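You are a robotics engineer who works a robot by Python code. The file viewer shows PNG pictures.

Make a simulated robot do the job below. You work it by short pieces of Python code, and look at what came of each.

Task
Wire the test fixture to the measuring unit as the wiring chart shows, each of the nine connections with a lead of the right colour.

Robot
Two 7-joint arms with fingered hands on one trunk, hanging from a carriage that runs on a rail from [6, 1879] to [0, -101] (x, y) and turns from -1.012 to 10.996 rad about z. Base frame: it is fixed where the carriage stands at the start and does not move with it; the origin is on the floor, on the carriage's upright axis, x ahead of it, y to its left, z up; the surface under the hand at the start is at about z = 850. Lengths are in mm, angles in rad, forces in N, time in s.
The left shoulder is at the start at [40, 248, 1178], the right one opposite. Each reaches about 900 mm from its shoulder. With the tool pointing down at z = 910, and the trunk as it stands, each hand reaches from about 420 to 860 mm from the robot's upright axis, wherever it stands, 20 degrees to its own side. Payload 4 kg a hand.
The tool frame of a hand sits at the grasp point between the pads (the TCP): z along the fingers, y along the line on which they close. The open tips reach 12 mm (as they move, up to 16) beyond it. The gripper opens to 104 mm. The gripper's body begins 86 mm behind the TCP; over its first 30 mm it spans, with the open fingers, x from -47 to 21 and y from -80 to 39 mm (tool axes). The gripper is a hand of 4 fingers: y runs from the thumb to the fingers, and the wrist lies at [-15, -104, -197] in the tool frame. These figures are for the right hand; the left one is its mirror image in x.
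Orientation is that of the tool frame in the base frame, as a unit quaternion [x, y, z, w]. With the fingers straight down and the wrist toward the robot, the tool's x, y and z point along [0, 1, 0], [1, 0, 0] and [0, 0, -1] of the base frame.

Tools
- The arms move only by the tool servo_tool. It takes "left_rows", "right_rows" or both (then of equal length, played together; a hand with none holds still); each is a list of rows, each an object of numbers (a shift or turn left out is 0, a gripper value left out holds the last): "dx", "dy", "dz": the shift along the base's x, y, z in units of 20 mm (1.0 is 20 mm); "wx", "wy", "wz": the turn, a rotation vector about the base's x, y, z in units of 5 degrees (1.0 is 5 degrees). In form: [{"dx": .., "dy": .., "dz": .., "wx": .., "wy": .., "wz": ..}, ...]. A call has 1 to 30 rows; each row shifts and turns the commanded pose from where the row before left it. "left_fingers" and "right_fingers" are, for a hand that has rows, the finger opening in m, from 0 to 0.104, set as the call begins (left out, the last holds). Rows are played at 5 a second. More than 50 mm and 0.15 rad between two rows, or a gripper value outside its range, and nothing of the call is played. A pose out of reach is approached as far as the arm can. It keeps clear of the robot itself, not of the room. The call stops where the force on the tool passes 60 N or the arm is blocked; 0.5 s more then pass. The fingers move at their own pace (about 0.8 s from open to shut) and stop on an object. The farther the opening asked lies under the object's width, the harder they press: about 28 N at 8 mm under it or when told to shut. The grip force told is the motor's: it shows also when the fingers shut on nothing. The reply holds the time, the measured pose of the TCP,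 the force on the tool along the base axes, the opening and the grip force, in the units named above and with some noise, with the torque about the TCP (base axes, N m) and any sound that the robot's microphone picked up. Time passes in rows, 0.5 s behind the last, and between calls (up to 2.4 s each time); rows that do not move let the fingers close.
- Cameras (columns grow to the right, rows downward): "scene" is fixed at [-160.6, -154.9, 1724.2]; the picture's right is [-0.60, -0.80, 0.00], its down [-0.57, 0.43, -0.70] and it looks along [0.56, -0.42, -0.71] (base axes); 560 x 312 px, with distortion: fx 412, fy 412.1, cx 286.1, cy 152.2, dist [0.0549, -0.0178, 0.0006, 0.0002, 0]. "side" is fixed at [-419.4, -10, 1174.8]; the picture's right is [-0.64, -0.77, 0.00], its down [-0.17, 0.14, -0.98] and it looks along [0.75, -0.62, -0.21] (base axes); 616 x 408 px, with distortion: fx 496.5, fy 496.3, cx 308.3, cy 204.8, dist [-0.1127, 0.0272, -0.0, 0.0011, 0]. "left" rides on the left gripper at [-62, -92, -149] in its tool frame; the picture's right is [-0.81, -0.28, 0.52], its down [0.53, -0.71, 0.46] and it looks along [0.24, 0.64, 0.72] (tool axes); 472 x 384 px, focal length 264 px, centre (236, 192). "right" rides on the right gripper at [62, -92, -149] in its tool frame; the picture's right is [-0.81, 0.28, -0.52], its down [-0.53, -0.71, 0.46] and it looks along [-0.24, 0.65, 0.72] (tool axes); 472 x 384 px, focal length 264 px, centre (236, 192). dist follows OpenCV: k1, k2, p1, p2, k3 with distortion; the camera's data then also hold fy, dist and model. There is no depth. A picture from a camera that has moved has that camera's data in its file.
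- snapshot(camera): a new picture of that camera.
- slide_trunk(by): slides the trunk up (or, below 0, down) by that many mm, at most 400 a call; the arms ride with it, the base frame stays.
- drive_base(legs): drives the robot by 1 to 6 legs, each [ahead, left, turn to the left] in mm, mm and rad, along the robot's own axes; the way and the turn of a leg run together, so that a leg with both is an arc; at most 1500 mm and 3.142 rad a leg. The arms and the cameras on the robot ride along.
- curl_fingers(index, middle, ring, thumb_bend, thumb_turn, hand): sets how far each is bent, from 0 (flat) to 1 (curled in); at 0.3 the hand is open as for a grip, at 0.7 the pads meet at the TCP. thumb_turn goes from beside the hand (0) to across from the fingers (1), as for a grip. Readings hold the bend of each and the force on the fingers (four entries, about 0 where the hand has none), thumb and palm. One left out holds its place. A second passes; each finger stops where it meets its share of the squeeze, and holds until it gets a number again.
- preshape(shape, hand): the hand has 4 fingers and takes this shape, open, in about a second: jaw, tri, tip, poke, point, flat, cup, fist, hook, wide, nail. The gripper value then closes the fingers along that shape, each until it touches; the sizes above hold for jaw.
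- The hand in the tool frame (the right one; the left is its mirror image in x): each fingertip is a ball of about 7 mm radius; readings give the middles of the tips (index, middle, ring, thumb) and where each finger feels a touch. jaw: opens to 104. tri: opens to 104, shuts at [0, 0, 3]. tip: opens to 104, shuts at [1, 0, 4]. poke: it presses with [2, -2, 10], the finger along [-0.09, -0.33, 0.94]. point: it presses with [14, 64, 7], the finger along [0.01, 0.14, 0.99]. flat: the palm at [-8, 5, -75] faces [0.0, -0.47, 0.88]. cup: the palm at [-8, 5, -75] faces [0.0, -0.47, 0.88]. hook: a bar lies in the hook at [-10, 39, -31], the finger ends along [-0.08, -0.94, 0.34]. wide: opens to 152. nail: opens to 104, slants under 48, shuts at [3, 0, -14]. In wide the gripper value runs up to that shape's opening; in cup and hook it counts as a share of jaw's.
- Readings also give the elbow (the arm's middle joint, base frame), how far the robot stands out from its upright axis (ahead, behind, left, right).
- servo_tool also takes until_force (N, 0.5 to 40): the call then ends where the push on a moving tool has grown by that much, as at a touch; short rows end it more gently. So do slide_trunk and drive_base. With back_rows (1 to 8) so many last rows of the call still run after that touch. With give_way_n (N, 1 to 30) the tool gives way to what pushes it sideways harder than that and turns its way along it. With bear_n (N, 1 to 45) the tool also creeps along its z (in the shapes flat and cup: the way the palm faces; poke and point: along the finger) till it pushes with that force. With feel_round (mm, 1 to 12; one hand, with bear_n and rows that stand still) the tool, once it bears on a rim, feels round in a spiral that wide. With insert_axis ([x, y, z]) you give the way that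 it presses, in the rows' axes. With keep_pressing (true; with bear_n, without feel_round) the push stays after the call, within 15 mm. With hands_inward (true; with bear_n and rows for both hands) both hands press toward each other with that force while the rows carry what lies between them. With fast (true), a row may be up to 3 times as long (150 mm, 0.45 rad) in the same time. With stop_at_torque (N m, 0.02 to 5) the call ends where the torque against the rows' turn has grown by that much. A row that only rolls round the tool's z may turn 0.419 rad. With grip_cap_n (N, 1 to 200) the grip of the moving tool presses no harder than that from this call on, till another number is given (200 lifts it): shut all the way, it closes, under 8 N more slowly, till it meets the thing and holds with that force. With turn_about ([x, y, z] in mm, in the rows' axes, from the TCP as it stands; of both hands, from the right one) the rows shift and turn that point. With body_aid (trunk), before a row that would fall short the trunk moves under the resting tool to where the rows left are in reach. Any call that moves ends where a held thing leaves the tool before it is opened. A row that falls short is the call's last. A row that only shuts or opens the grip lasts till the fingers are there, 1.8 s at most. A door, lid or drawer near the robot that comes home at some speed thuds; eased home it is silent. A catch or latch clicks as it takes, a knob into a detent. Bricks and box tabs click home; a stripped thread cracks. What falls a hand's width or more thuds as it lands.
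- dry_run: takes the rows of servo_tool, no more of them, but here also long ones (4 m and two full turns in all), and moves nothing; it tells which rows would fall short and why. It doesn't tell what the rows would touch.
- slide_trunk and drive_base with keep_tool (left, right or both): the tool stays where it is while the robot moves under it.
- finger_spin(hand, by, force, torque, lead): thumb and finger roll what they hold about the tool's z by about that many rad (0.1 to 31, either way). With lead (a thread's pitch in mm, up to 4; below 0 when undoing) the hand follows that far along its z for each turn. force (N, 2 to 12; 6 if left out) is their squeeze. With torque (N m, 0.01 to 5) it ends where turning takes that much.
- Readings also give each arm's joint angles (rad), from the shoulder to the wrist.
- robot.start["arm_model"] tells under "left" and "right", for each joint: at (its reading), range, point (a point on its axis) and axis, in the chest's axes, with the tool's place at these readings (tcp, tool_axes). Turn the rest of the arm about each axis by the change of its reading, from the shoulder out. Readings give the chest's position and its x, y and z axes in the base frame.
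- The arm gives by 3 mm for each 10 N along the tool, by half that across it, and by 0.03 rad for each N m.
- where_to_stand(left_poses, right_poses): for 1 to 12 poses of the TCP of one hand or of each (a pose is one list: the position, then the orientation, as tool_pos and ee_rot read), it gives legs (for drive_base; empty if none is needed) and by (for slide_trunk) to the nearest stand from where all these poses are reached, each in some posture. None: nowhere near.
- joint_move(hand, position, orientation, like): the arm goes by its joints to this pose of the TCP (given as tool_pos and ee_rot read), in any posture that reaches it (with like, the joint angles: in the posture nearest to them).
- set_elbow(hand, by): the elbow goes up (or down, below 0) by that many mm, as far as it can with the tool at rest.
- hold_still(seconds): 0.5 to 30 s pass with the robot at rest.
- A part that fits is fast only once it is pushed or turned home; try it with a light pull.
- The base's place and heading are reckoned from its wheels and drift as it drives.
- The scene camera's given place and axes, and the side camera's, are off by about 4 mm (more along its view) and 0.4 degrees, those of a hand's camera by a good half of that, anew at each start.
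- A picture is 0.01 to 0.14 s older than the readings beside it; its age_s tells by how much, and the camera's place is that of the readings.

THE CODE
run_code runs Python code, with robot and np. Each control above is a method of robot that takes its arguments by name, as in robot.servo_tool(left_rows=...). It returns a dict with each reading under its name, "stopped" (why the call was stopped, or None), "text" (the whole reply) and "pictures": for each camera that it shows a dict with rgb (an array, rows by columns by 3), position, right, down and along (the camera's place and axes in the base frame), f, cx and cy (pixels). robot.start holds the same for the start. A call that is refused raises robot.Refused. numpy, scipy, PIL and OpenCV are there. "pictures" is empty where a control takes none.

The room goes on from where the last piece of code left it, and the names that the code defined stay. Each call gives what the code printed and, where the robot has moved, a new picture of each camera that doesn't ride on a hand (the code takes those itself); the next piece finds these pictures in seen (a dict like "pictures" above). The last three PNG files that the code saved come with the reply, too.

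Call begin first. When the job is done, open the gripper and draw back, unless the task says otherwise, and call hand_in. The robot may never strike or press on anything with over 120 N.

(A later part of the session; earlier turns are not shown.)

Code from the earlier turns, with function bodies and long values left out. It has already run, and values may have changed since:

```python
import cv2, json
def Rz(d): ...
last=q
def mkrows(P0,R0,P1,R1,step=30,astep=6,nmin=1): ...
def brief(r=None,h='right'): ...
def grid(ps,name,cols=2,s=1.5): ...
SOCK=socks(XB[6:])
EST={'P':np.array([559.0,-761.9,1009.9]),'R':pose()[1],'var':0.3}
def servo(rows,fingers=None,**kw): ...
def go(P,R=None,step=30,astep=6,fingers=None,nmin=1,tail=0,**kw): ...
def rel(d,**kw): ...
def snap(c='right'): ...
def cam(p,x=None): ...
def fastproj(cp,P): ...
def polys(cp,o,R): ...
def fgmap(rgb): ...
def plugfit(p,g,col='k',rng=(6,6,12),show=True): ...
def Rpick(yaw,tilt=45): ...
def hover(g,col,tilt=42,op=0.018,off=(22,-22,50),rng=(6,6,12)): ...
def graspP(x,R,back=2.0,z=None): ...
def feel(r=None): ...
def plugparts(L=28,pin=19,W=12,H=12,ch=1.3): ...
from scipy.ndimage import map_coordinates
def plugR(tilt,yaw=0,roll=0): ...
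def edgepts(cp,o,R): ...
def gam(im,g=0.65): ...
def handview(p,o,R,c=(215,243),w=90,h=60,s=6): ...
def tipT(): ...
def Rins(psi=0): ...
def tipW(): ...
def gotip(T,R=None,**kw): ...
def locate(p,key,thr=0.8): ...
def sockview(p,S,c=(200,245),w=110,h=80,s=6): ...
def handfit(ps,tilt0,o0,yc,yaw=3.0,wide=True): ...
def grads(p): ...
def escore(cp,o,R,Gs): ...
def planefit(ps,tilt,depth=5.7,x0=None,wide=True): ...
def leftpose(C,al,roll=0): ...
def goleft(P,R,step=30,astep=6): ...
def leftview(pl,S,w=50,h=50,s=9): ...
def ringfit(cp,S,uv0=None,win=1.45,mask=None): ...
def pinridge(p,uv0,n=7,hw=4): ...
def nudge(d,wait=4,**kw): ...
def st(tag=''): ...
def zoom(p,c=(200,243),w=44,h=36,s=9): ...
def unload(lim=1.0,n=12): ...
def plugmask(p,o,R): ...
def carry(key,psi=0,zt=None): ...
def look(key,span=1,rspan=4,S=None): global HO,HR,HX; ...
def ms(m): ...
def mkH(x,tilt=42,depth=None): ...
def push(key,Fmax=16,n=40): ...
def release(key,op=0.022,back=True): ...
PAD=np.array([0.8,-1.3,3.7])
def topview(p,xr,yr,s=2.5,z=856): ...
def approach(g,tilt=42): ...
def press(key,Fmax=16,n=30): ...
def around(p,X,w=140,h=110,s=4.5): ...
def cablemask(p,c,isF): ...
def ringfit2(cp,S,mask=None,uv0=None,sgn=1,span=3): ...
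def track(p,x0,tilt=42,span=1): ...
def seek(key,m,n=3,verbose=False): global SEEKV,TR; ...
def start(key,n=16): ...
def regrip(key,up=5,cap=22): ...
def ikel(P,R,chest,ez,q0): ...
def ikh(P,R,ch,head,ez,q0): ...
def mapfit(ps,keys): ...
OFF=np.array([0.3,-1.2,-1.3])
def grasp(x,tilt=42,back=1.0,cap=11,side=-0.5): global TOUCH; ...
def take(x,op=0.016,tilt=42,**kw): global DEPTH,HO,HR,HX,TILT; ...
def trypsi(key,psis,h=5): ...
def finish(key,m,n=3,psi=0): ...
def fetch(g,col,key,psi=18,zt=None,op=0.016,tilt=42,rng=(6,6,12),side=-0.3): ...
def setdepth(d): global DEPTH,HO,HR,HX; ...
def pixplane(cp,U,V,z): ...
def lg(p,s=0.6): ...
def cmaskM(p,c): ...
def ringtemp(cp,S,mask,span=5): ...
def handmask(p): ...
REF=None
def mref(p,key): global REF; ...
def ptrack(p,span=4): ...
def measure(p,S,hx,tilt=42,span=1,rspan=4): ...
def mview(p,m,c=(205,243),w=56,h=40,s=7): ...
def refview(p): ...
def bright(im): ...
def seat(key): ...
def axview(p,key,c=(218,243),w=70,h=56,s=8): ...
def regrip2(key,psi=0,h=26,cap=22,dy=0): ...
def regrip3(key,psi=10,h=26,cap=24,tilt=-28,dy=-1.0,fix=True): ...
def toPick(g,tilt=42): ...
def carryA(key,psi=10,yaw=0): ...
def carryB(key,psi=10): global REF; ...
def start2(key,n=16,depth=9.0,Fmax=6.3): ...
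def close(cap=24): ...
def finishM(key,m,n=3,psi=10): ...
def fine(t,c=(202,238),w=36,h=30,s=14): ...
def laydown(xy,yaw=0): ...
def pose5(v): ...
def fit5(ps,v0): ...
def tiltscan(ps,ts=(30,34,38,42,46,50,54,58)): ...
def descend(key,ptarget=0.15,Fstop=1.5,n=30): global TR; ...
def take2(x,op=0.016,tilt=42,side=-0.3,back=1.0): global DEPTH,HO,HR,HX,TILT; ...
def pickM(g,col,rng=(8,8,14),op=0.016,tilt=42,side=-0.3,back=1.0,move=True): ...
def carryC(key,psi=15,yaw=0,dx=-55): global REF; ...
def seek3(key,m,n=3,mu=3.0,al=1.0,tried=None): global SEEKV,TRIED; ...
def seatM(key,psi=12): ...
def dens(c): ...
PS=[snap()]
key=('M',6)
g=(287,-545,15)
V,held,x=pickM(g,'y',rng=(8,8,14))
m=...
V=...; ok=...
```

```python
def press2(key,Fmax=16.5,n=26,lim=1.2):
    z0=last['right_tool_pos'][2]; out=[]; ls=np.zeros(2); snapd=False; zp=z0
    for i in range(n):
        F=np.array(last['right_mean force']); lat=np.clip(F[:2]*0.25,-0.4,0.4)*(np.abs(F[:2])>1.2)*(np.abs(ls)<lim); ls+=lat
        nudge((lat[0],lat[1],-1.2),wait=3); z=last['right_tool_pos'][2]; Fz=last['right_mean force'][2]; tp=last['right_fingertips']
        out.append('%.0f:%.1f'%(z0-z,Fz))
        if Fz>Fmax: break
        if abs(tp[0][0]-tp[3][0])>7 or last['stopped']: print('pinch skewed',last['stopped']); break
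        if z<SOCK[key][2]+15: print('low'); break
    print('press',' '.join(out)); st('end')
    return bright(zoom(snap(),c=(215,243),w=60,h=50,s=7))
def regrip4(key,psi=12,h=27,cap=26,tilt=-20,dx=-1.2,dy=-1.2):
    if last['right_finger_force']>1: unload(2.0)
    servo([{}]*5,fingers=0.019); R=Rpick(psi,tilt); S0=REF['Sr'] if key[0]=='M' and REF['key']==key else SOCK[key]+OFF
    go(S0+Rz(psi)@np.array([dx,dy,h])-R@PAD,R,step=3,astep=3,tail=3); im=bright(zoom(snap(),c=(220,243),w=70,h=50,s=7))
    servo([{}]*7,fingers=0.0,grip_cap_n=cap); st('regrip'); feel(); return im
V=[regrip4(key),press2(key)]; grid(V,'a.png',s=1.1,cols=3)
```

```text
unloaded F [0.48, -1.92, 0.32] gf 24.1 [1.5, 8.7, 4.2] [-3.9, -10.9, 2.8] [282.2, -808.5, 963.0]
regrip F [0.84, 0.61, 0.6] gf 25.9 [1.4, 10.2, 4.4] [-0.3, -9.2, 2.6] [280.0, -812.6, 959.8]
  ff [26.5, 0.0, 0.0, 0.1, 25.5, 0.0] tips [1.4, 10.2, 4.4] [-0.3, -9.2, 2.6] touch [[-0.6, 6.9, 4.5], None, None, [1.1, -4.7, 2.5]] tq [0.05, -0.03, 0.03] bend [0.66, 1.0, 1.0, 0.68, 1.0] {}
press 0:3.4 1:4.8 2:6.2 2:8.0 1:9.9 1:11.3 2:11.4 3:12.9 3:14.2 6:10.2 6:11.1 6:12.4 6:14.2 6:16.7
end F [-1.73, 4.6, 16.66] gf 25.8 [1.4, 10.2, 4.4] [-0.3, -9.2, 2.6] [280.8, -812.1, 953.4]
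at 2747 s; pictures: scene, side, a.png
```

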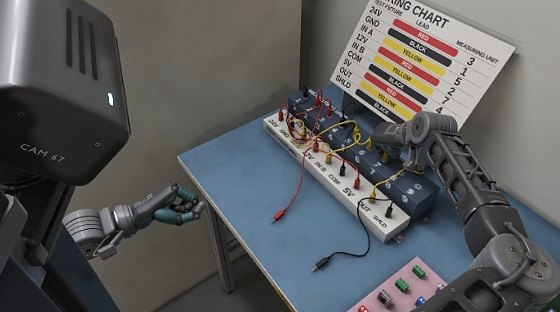

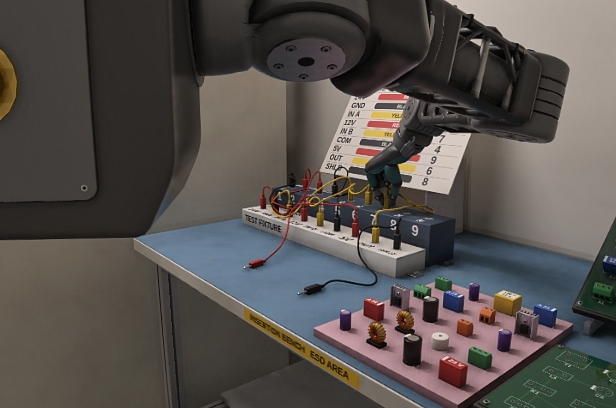

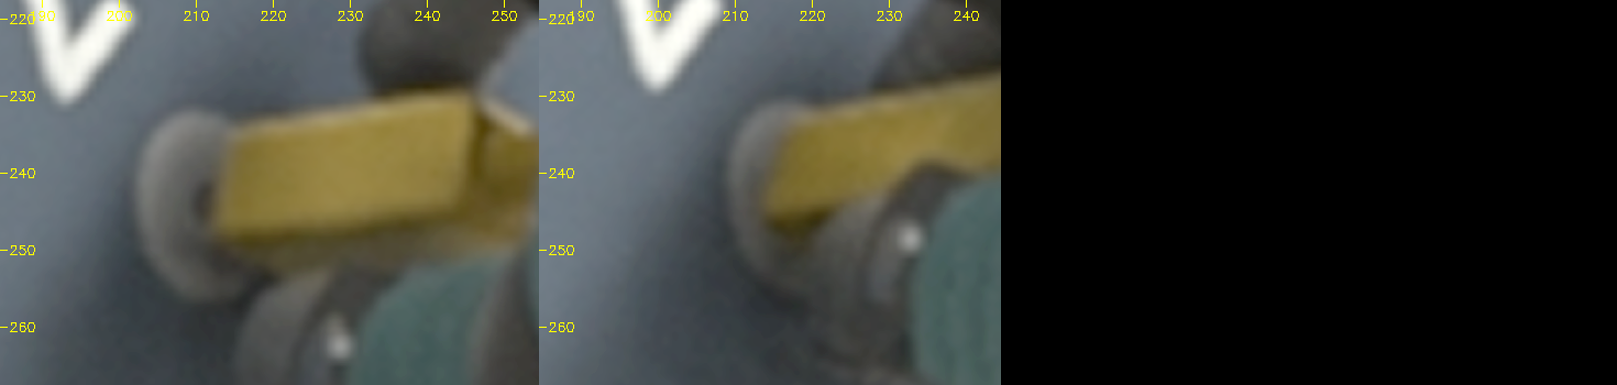

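```python
V=release(key); brief()
S=SOCK[('M',7)]+OFF; PS=[]
for P,R in [((215,-760,1050),Rpick(-10,-15)),((200,-785,1040),Rpick(15,-48)),((250,-770,1050),Rpick(-25,-35))]:
    go(P,R,tail=3); PS.append(snap())
brief()
def yel3(ps,xr=(170,290),yr=(-900,-700),zr=(930,1030),st=2.0):
    G=np.stack(np.meshgrid(np.arange(*xr,st),np.arange(*yr,st),np.arange(*zr,st),indexing='ij'),-1).reshape(-1,3); ok=np.ones(len(G),bool)
    for p in ps:
        f=p['rgb'].astype(float); mk=((f[...,0]-f[...,2])/(f[...,0]+f[...,2]+10)>0.3)&(f[...,1]>0.6*f[...,0]); mk=cv2.dilate(mk.astype(np.uint8),np.ones((2,2),np.uint8))
        Q=fastproj(cam(p),G); ok&=map_coordinates(mk,[Q[:,1],Q[:,0]],order=0)>0
    return G[ok]
Y=yel3(PS)
for y in range(-880,-710,12):
    s_=Y[(np.abs(Y[:,1]-y)<1.5)&(Y[:,0]<262)]
    if len(s_): print(y,np.percentile(s_[:,0],[10,50,90]),np.percentile(s_[:,2],[10,50,90]))
grid(PS,'a.png',s=1.3,cols=3)
```

```text
unloaded F [3.0, -0.14, 0.52] gf 25.7 [1.4, 10.2, 4.4] [-0.3, -9.2, 2.6] [279.1, -810.8, 953.6]
back F None gf 0.0 [0.1, 17.9, 3.7] [-0.2, -19.0, 2.9] [266.1, -760.0, 1032.6]
right P [ 266.1 -760.  1032.6] z-axis [ 0.07 -0.33 -0.94] F [0.3, 0.1, 0.5] op 23.5 gf 0.0 elb [-164.9, -580.4, 1204.2] q [ 1.14  1.23 -1.08  1.51  1.54 -0.93 -0.72] stop None
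right P [ 249.9 -769.4 1049.9] z-axis [-0.24 -0.52 -0.82] F [-0.08, -0.24, -0.1] op 23.5 gf 0.1 elb [-151.4, -583.3, 1198.4] q [ 1.16  1.19 -1.15  1.76  0.67 -1.22  0.28] stop None
-880 [208. 214. 220.] [930. 930. 932.]
-868 [198.  206.  217.6] [932. 938. 942.]
-856 [193.8 200.  214. ] [934.  946.  950.2]
-844 [194.  204.  217.6] [934. 936. 940.]
-832 [196. 210. 254.] [946. 948. 956.]
-820 [203.4 245.  258. ] [952. 966. 972.]
-808 [200. 220. 258.] [950. 970. 982.]
-796 [216.6 220.  225.8] [948. 953. 988.]
-784 [204. 216. 220.] [950. 956. 998.]
-772 [203.6 216.  218. ] [ 949.6  954.  1006. ]
-760 [216. 237. 242.] [ 952.  1011.  1014.2]
-748 [216. 218. 232.] [952. 955. 979.]
-736 [218.  220.  220.8] [953.2 954.  956.8]
-724 [222.8 224.  226. ] [948.8 950.  953.2]
-712 [220. 220. 220.] [930. 930. 930.]
at 2766 s; pictures: scene, side, a.png
```

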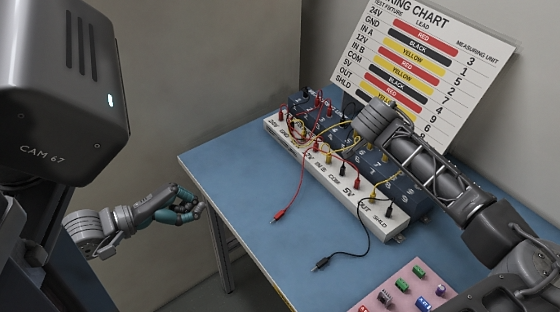

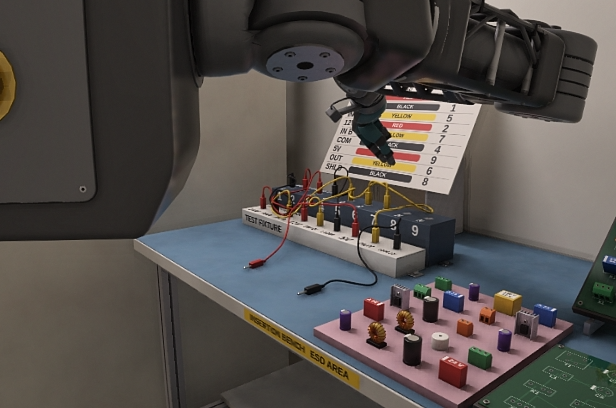

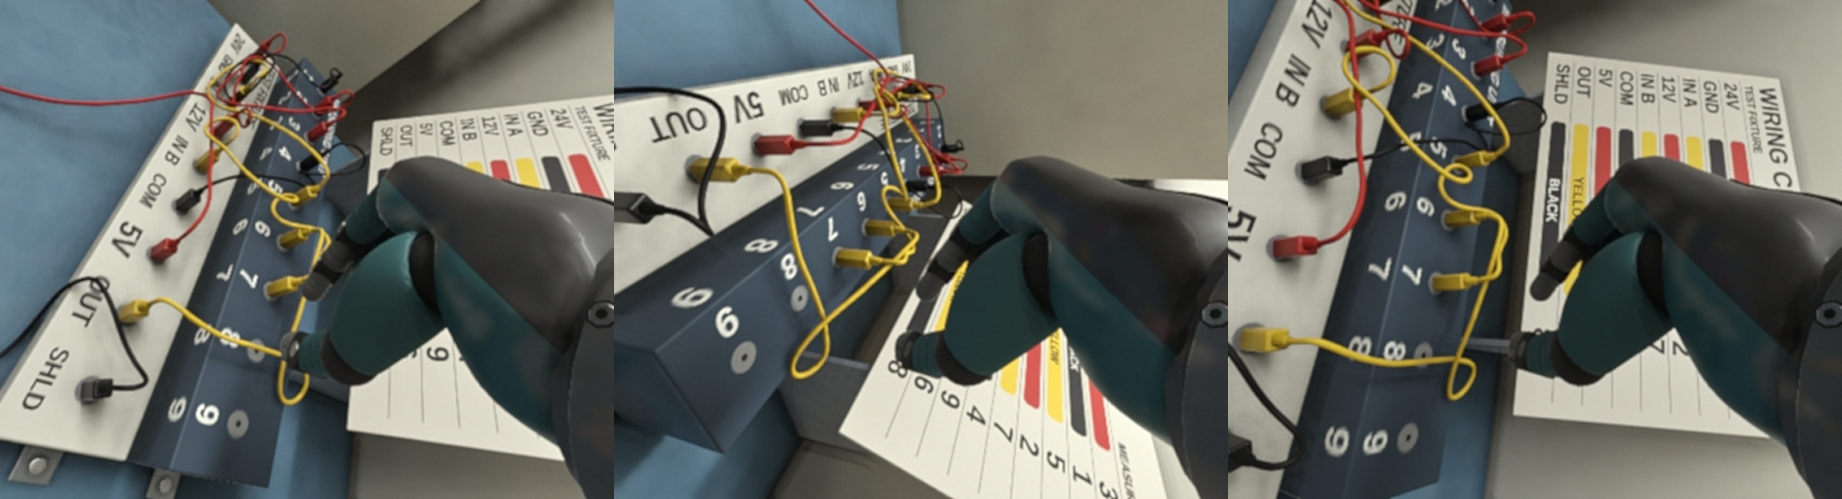

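```python
R=Rpick(5,-30)
servo([{}]*4,fingers=0.003)
go((188,-797,1005),R); go((190,-800,960),R,step=8,until_force=3)
r=servo(mkrows(EST['P'],EST['R'],np.array([190,-800,947.0]),R,1.0),until_force=2); st('low')
if r['stopped']: nudge((0,0,2))
z=EST['P'][2]
r=servo(mkrows(EST['P'],EST['R'],np.array([243,-799,z]),R,2.0),until_force=3); st('pushed'); print(r['stopped']); pa=snap()
rel((-18,0,0),step=4); go((215,-795,965),step=5,until_force=3); go((210,-785,1010),step=8,until_force=3)
PS=[]
for P,R in [((215,-760,1050),Rpick(-10,-15)),((200,-785,1040),Rpick(15,-48)),((250,-770,1050),Rpick(-25,-35))]:
    go(P,R,tail=3); PS.append(snap())
Y=yel3(PS)
for y in range(-850,-750,10):
    s_=Y[(np.abs(Y[:,1]-y)<1.5)&(Y[:,0]<268)&(Y[:,2]<975)]
    if len(s_): print(y,np.percentile(s_[:,0],[10,50,90]),np.percentile(s_[:,2],[10,50,90]))
grid([pa]+PS,'a.png',s=1.4,cols=2)
```

```text
low F None gf 0.1 [0.8, 7.6, 4.0] [1.1, -9.1, 2.9] [190.1, -799.2, 949.7]
pushed F None gf 0.1 [0.9, 8.2, 3.4] [1.1, -9.1, 2.9] [244.2, -800.7, 947.7]
None
-850 [194.  214.  228.2] [932. 948. 954.]
-840 [196. 219. 230.] [936. 938. 950.]
-830 [200.  220.  235.2] [944. 948. 952.]
-820 [204. 226. 258.] [953.6 958.  966.4]
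-810 [201.2 224.  228.8] [952. 970. 974.]
-800 [226. 228. 230.] [949.6 952.  954.4]
-790 [225.2 226.  228. ] [951.2 954.  954.8]
-780 [224. 226. 228.] [949.6 952.  954.4]
-770 [224. 225. 226.] [951. 953. 955.]
-760 [224. 224. 226.] [950.  952.  954.8]
at 2791 s; pictures: scene, side, a.png
```

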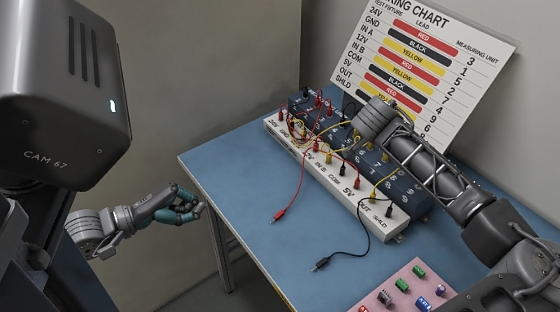

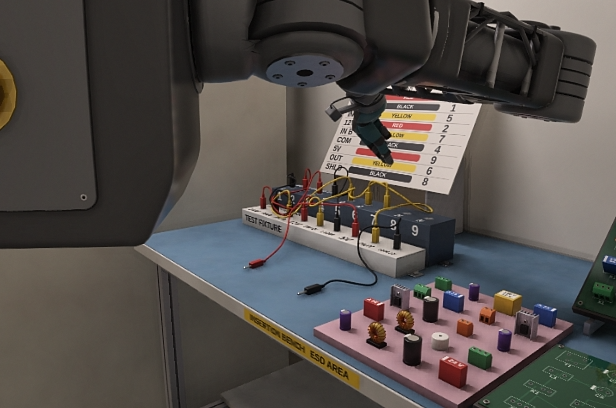

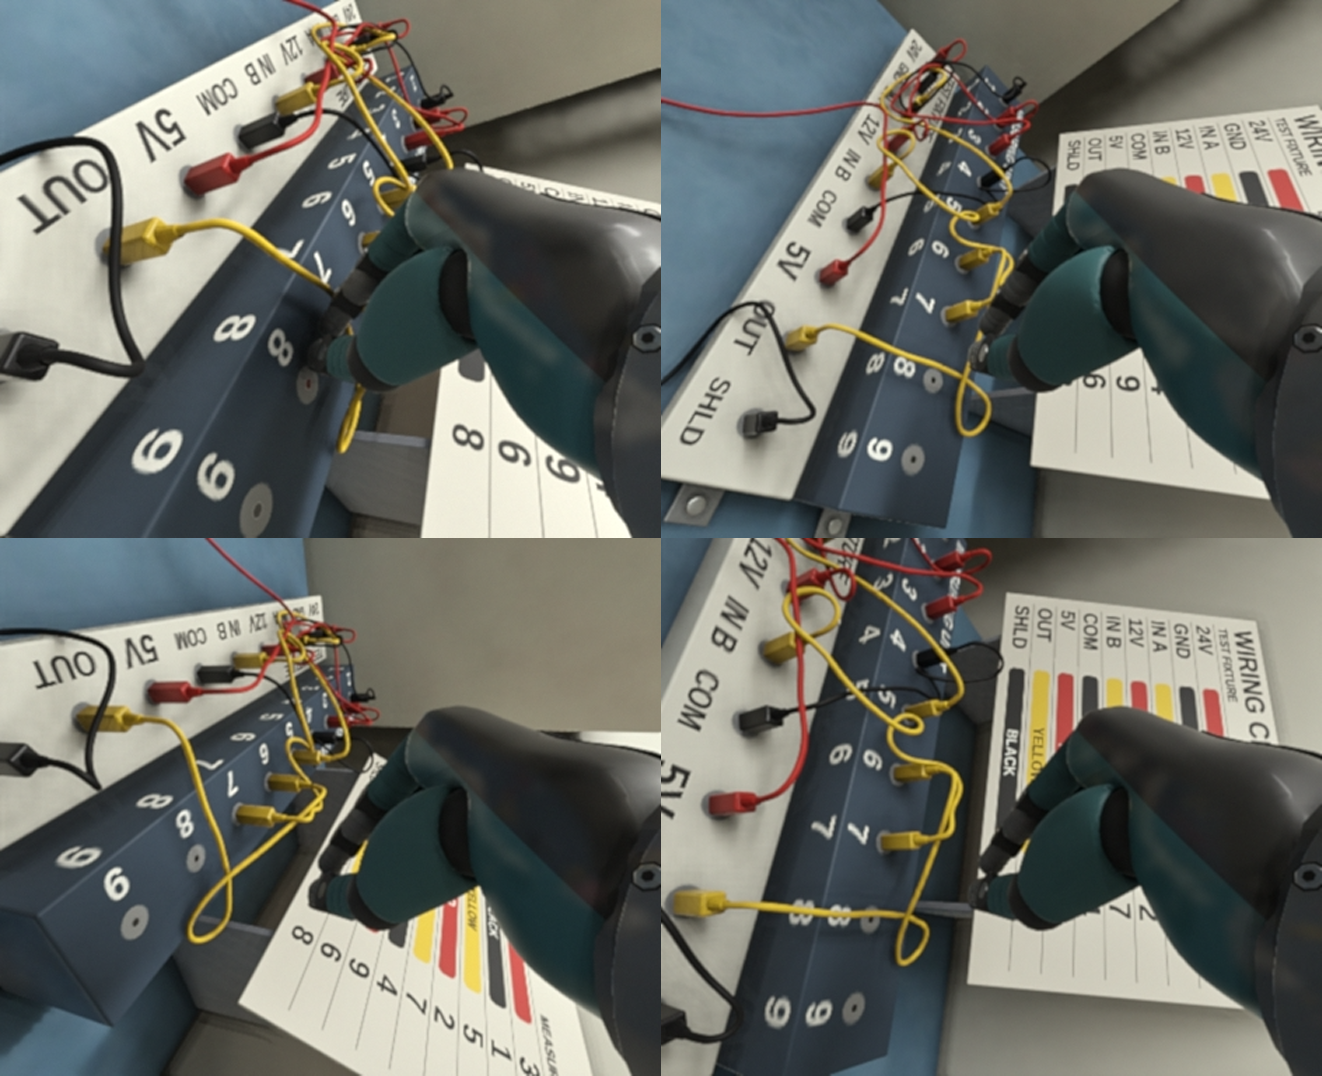

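```python
def cablecheck(xmax=268):
    PS=[]
    for P,R in [((215,-760,1050),Rpick(-10,-15)),((200,-785,1040),Rpick(15,-48)),((250,-770,1050),Rpick(-25,-35))]:
        go(P,R,tail=3); PS.append(snap())
    Y=yel3(PS)
    for y in range(-850,-750,10):
        s_=Y[(np.abs(Y[:,1]-y)<1.5)&(Y[:,0]<xmax)&(Y[:,2]<975)]
        if len(s_): print(y,np.percentile(s_[:,0],[10,50,90]),np.percentile(s_[:,2],[10,50,90]))
    return PS
R=Rpick(0,-20)
go((197,-785,1010),R); go((198,-788,960),R,step=8,until_force=3)
r=servo(mkrows(EST['P'],EST['R'],np.array([198,-788,947.0]),R,1.0),until_force=2); st('low')
if r['stopped']: nudge((0,0,2))
z=EST['P'][2]
r=servo(mkrows(EST['P'],EST['R'],np.array([250,-786,z]),R,2.5)+mkrows(np.array([250,-786,z]),R,np.array([274,-783,z]),R,2.5),until_force=3); st('pushed'); print(r['stopped']); pa=snap()
go((232,-786,z),step=5,until_force=3); go((215,-785,965),step=5,until_force=3); go((210,-780,1010),step=8,until_force=3)
PS=cablecheck(); grid([pa]+PS,'a.png',s=1.4,cols=2)
```

```text
low F None gf 0.0 [0.1, 8.9, 4.3] [1.1, -9.1, 2.9] [197.3, -787.2, 948.7]
Traceback (most recent call last):
  File "code200", line 15, in <module>
    r=servo(mkrows(EST['P'],EST['R'],np.array([250,-786,z]),R,2.5)+mkrows(np.array([250,-786,z]),R,np.array([274,-783,z]),R,2.5),until_force=3); st('pushed'); print(r['stopped']); pa=snap()
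  File "code13", line 19, in servo
    r=upd(robot.servo_tool(**a,**kw)); d,dR=rowsum(rows)
          ~~~~~~~~~~~~~~~~^^^^^^^^^^
Refused: the rows must be a list of 1 to 30 entries
at 2799 s; pictures: scene, side
```

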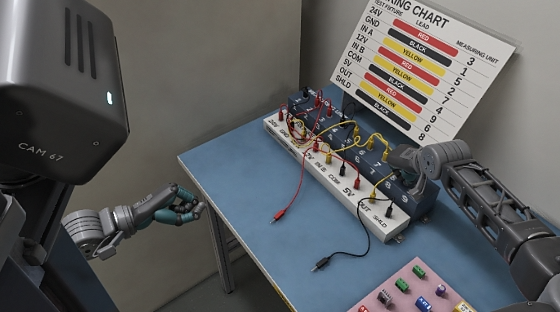

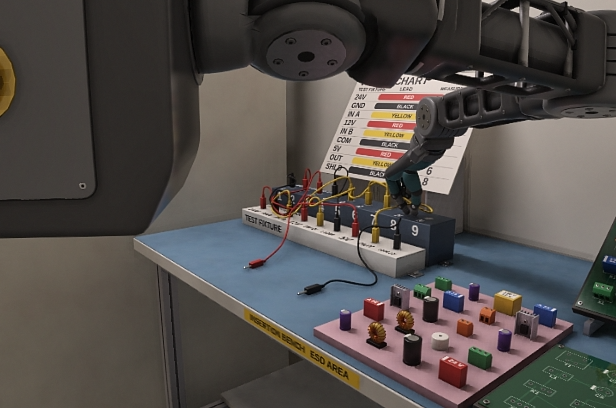

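```python
r=go((274,-783,z),R,step=3,until_force=3); st('pushed'); print(r['stopped']); pa=snap()
go((232,-786,z),step=5,until_force=3); go((215,-785,965),step=5,until_force=3); go((210,-780,1010),step=8,until_force=3)
PS=cablecheck(); grid([pa]+PS,'a.png',s=1.4,cols=2)
```

```text
pushed F None gf 0.0 [1.4, 6.6, 4.3] [1.1, -9.1, 2.9] [273.7, -782.8, 950.2]
None
-850 [196. 208. 222.] [934. 942. 946.]
-840 [194.  215.  243.4] [930.6 944.  953.4]
-830 [198. 228. 242.] [934. 940. 952.]
-820 [203. 228. 256.] [944. 948. 963.]
-810 [206.2 232.  250. ] [954.  959.  971.8]
-800 [204.4 242.  249.6] [954.4 960.  971.2]
-790 [242. 246. 250.] [956. 962. 970.]
-780 [242. 244. 246.] [956.  961.  968.6]
-770 [240.  242.  242.6] [953.4 956.  958.6]
-760 [236. 238. 240.] [953.6 956.  958.4]
at 2816 s; pictures: scene, side, a.png
```

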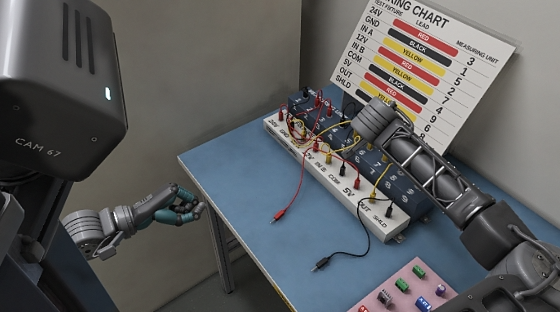

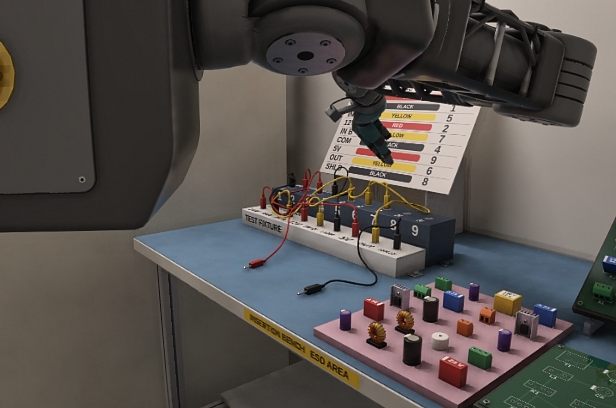

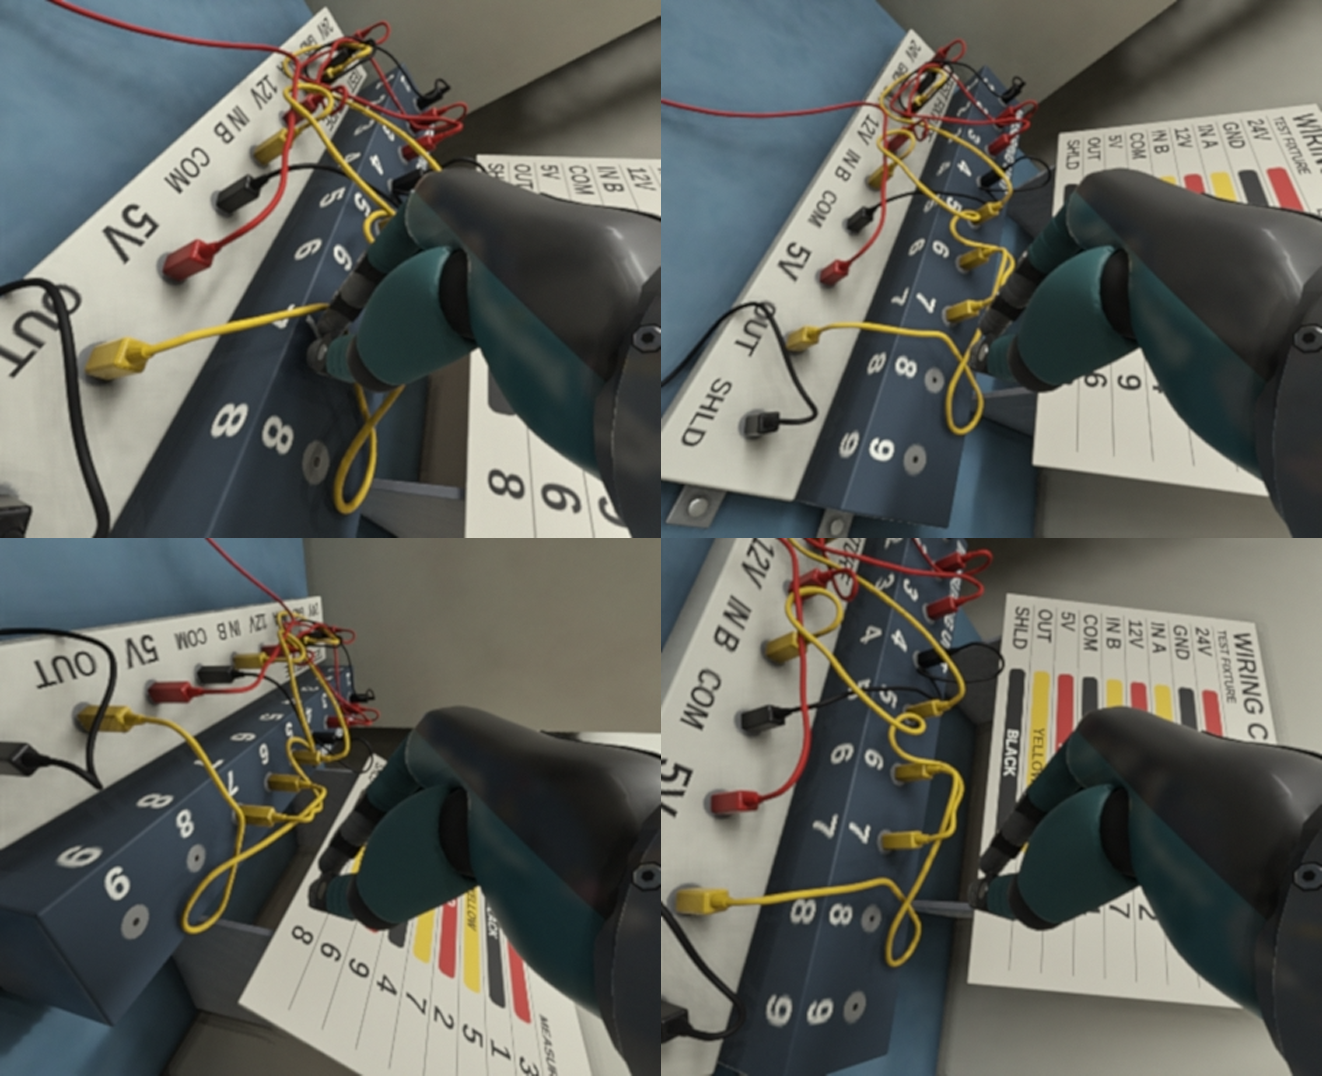

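```python
R=Rpick(20,-15)
go((212,-790,1010),R); go((214,-796,962),R,step=8,until_force=3)
r=servo(mkrows(EST['P'],EST['R'],np.array([214,-797,948.0]),R,1.0),until_force=2); st('low')
z=max(EST['P'][2],948)
r=go((243,-848,z),R,step=3,until_force=3); st('pushed'); print(r['stopped']); pa=snap()
go((222,-808,z),step=5,until_force=3); go((214,-797,965),step=5,until_force=3); go((210,-780,1010),step=8,until_force=3)
PS=cablecheck(); grid([pa]+PS,'a.png',s=1.4,cols=2)
```

```text
low F None gf 0.0 [1.3, 7.8, 4.2] [1.1, -9.1, 2.9] [214.3, -795.4, 948.0]
pushed F None gf 0.0 [1.3, 9.7, 3.2] [1.1, -9.1, 2.9] [241.5, -847.9, 947.9]
None
-850 [202.  217.  239.8] [932. 944. 948.]
-840 [204. 234. 242.] [936. 942. 950.]
-830 [204.  228.  240.4] [942. 946. 956.]
-820 [207.8 230.  256.2] [952. 956. 968.]
-810 [208. 228. 246.] [954. 966. 972.]
-800 [244. 248. 250.] [954.  958.  961.2]
-790 [242. 247. 251.] [956. 964. 972.]
-780 [244.4 246.  248. ] [954.4 958.  969.6]
-770 [241.4 243.  244. ] [953.4 956.  958. ]
-760 [238. 240. 240.] [953.2 956.  958.8]
at 2841 s; pictures: scene, side, a.png
```

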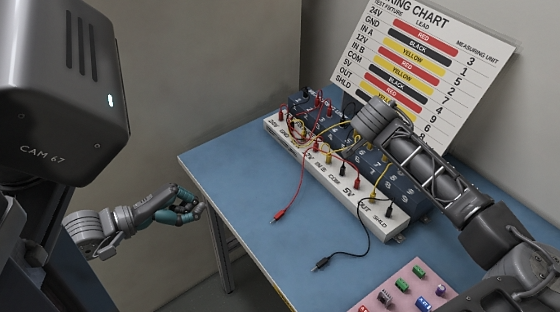

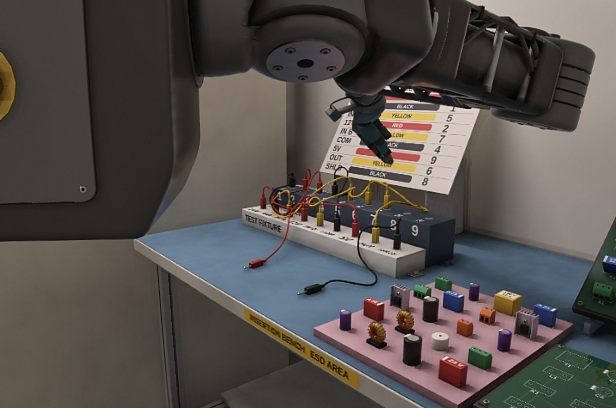

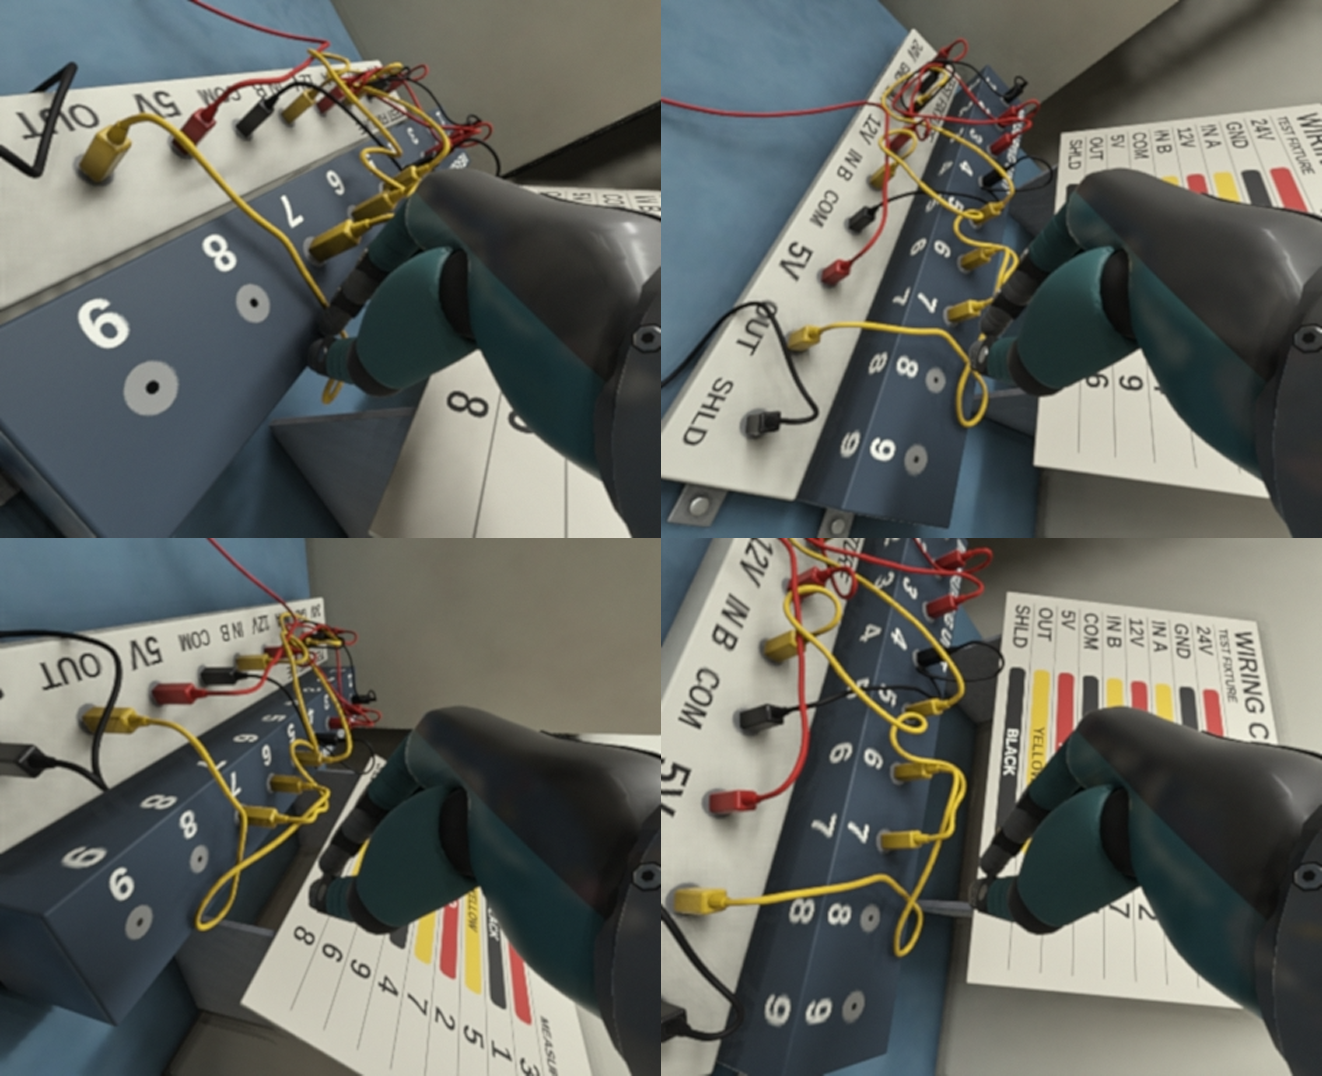

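```python
key=('M',7); g=(180,-515,0)
V,held,x=pickM(g,'k',rng=(8,8,12)); print(held)
if held:
    m=carryC(key,yaw=x[2],dx=-10,psi=16); V+=[mview(m['p'],m,c=(200,243),w=80,h=60,s=6)]
    grid([m['p'],snap('left')],'b.png',s=1.4,cols=2)
grid(V,'a.png',s=0.8,cols=4)
```

```text
right P [ 201.  -534.4  905.8] z-axis [-0.    0.67 -0.74] F [0.16, -0.1, 0.03] op 18.1 gf 0.1 elb [-210.9, -561.5, 1170.0] q [ 0.67  1.3  -1.07  1.64  2.35 -0.9  -0.56] stop None
plug [ 179.98 -517.03    1.03] 669
touch [ 181.6 -522.   861.4] [-0.2, -1.0, 0.2] [[2.3, 4.7, 3.1], None, None, [1.2, -7.4, 1.4]]
grip 7.3 10.8 [-0.01, 0.2, 0.09]
  ff [9.3, 0.0, 0.0, 0.0, 9.3, 0.0] tips [1.1, 8.0, 4.7] [-0.3, -12.5, 2.9] touch [[1.0, 4.5, 4.5], None, None, [0.9, -7.1, 2.7]] tq [0.02, 0.01, -0.01] bend [0.67, 1.0, 1.0, 0.66, 1.0] {}
  planefit [-1.87  4.7   3.15] score 0.635 tip [24.11 -3.74 30.99]
DEPTH 6.899999999999977
True
right P [ 222.9 -803.7  986.3] z-axis [ 0.24 -0.7  -0.67] F [0.08, 0.17, -0.29] op 5.7 gf 10.9 elb [-235.7, -558.9, 1205.0] q [ 0.71  1.43 -0.96  1.7   1.04 -0.32 -0.59] stop None
  ff [10.2, 0.0, 0.0, 0.0, 10.1, 0.0] tips [2.0, 9.9, 3.5] [0.0, -11.5, 3.7] touch [[1.5, 5.7, 3.3], None, None, [-0.1, -6.5, 2.9]] tq [0.01, -0.01, 0.02] bend [0.67, 1.0, 1.0, 0.67, 1.0] {}
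ref 1060 ncc 0.99 [ 1.1 -2.1  0. ] 3118
perp 0.37 along -2.3 h 15.7 cal 31.9 q 0.52 e 0.99 F [0.1, 0.2, -0.3] hx [-2.4, 4.2, 2.9]
at 2875 s; pictures: scene, side, b.png, a.png
```

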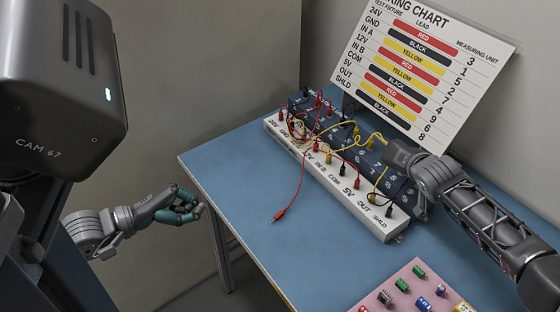

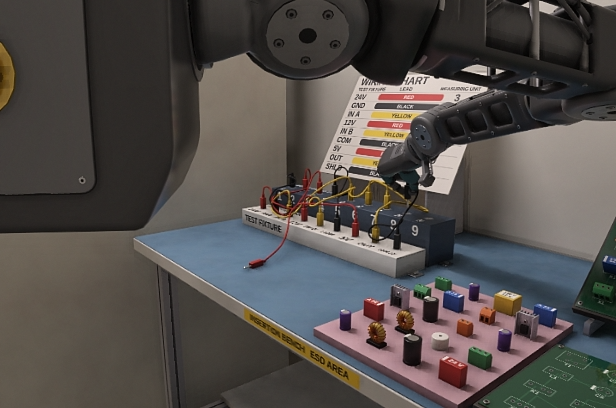

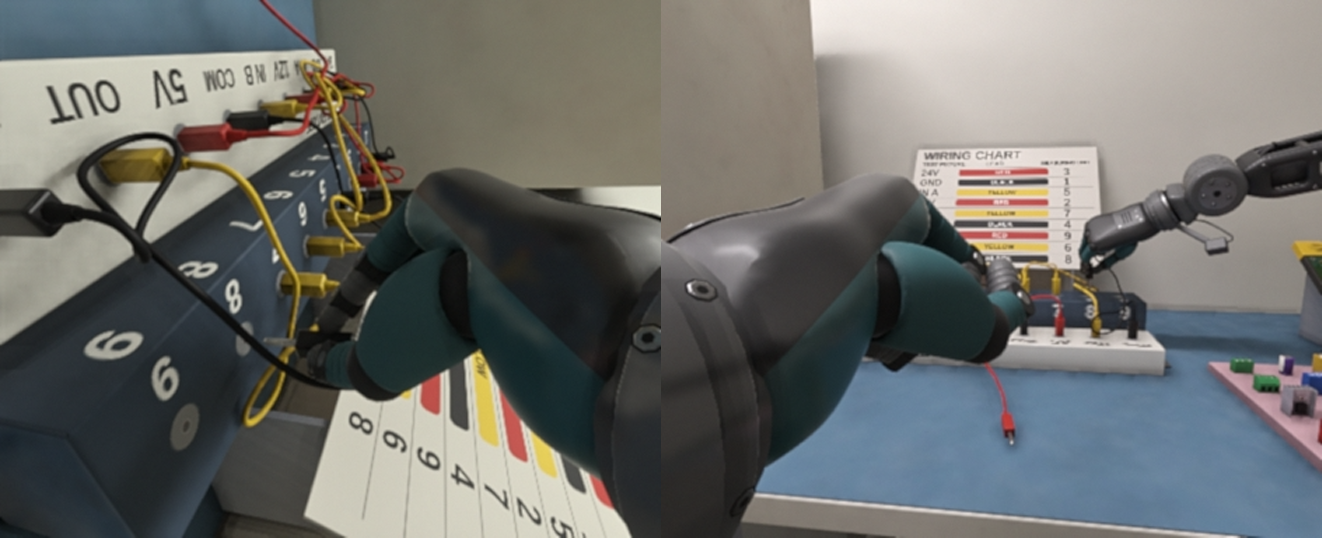

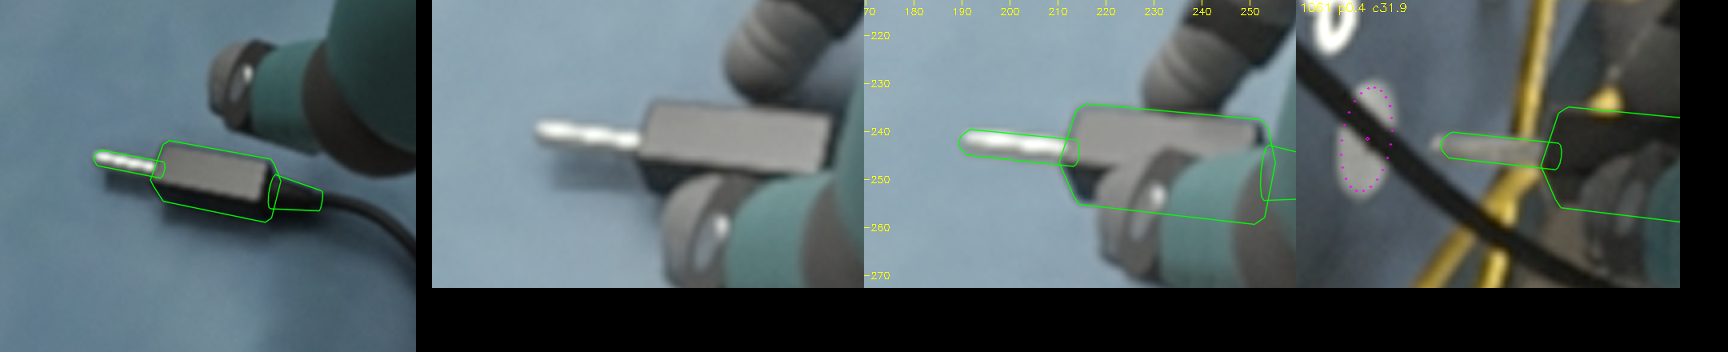

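```python
setdepth(6.2); V=[]
for psi in (24,6):
    gotip(REF['Sr']+[0,0,10],Rins(psi),step=3,astep=3,tail=4); m=look(key,span=2); print(psi,ms(m)); V+=[mview(m['p'],m,c=(200,243),w=80,h=60,s=7)]
    print([(t,float(s_)) for t,s_,_ in tiltscan([m['p'],snap()])])
V.append(bright(around(snap('left'),SOCK[key]+[0,0,20],50,42,10)))
grid(V,'a.png',s=1,cols=3)
```

```text
24 perp -0.34 along -0.1 h 11.0 cal 23.5 q 0.56 e 0.93 F [0.0, 0.2, -0.4] hx [-2.9, 4.2, 2.8]
[(30, 0.503), (34, 0.531), (38, 0.56), (42, 0.573), (46, 0.569), (50, 0.547), (54, 0.536), (58, 0.52)]
6 perp -0.80 along 0.7 h 11.1 cal 24.4 q 0.51 e 0.93 F [-0.1, 0.3, -0.0] hx [-2.9, 4.3, 3.6]
[(30, 0.467), (34, 0.497), (38, 0.518), (42, 0.523), (46, 0.526), (50, 0.533), (54, 0.539), (58, 0.531)]
at 2893 s; pictures: scene, side, a.png
```

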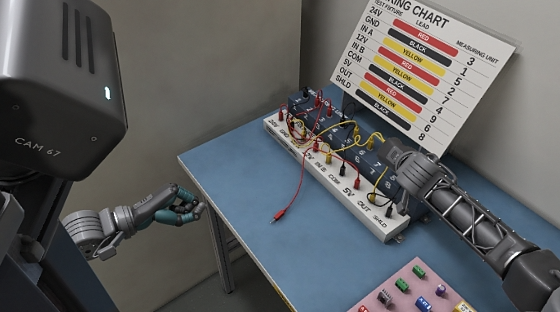

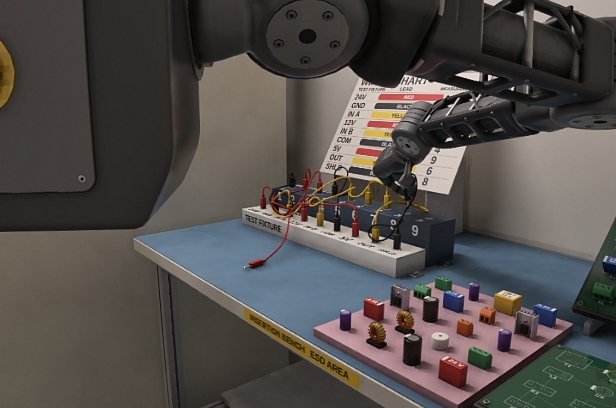

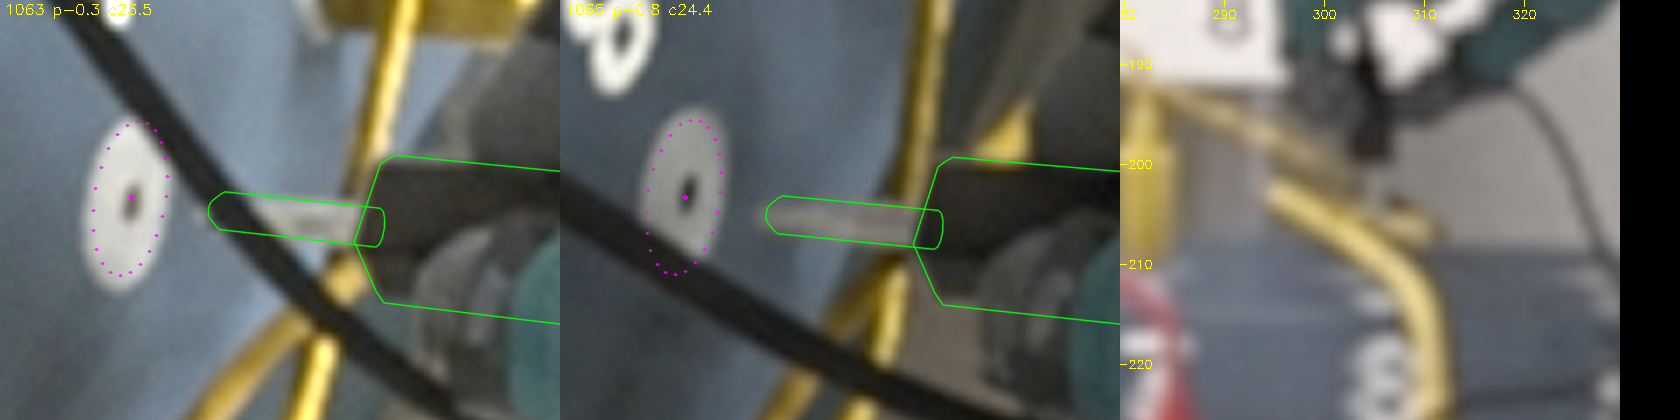

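```python
def seatM(key,psi=12):
    V=[]; z0=last['right_tool_pos'][2]; sunk=start2(key); V.append(axview(snap(),key,s=6))
    if sunk<6 and last['right_mean force'][2]>5:
        unload(2.5); nudge((-1.5,-0.8,0),wait=4); start2(key,depth=8); sunk=z0-last['right_tool_pos'][2]; V.append(axview(snap(),key,s=6))
    ok=sunk>6
    if ok: V+=[regrip4(key,psi=psi,h=29,tilt=-22,dy=-0.6),press2(key)]
    return ok,V
mref(snap(),key); m=look(key); print(ms(m))
ok=seek3(key,m,n=3,mu=1.5,al=0.0); V=list(SEEKV)
if ok: ok,W=seatM(key,psi=10); V+=W
grid(V,'a.png',s=0.9,cols=4); print(ok)
```

```text
ref 1068 ncc 0.98 [ 0.6 -1.4  0. ] 3150
perp -0.93 along 0.6 h 11.1 cal 24.3 q 0.53 e 1.00 F [-0.1, 0.3, -0.0] hx [-2.9, 4.3, 3.6]
-0.2/10.4/0.2/-0.3 -0.1/8.0/-0.0/0.0 -0.1/5.9/-1.1/-0.1 -0.1/6.0/0.2/-0.1 -0.0/3.3/-0.9/0.0 -0.0/2.8/0.5/-0.3 0.4/2.3/0.6/0.2 0.1/-0.1/-1.4/-0.1 0.2/-2.3/-1.6/0.3 0.3/-2.2/-0.1/-0.1 0.1/-4.7/-1.0/0.2
IN []
start 0:1.0(0.1,-0.1) 1:1.7(0.4,0.3) 1:2.0(0.5,0.6) 2:3.4(-0.0,0.7) 2:4.1(-0.3,0.4) 3:5.1(0.3,0.8) 3:5.2(0.2,0.8) 4:6.2(-0.3,1.3) 4:6.2(-0.0,1.3) 5:7.8(-0.3,1.1)
 F [-0.33, 1.1, 7.83] gf 11.4 [2.0, 9.9, 3.5] [-3.1, -11.7, 3.0] [228.1, -806.3, 963.5]
unloaded F [0.29, 0.5, 1.1] gf 11.2 [2.0, 9.9, 3.5] [-1.0, -11.3, 3.2] [226.1, -804.9, 963.9]
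start 0:2.0(0.7,0.5) 0:2.4(0.7,0.3) 1:3.3(0.9,0.5) 1:3.8(0.7,0.6) 3:2.8(1.0,0.1) 3:3.5(0.1,0.8) 6:2.6(1.2,0.5) 6:3.5(0.6,1.0) 6:4.0(0.2,1.5) 7:6.0(-0.6,1.9) 6:7.2(-0.0,1.4)
 F [-0.04, 1.39, 7.19] gf 11.2 [1.7, 9.4, 3.4] [-1.8, -11.6, 1.2] [225.0, -804.3, 959.3]
unloaded F [0.33, 0.29, 1.48] gf 10.9 [1.7, 9.4, 3.4] [-2.1, -12.6, 2.9] [224.6, -804.9, 958.9]
regrip F [0.91, 0.07, 0.23] gf 25.9 [1.3, 9.7, 4.2] [0.7, -11.1, 3.6] [225.0, -811.8, 965.7]
  ff [26.1, 0.0, 0.0, 0.0, 24.6, 0.1] tips [1.3, 9.7, 4.2] [0.7, -11.1, 3.6] touch [[1.2, 5.9, 4.9], None, None, [-0.5, -6.0, 3.1]] tq [-0.02, -0.02, -0.01] bend [0.67, 1.0, 1.0, 0.67, 1.0] {}
press 0:1.1 0:3.3 0:4.9 1:6.5 1:6.9 2:8.1 2:10.1 3:9.9 4:11.5 4:12.5 7:9.1 7:10.5 7:11.3 7:13.6 9:14.4 9:16.0 9:17.6
end F [-1.23, 3.74, 17.59] gf 25.9 [1.3, 9.7, 4.2] [-2.8, -10.7, 1.6] [224.5, -810.5, 956.3]
True
at 2971 s; pictures: scene, side, a.png
```

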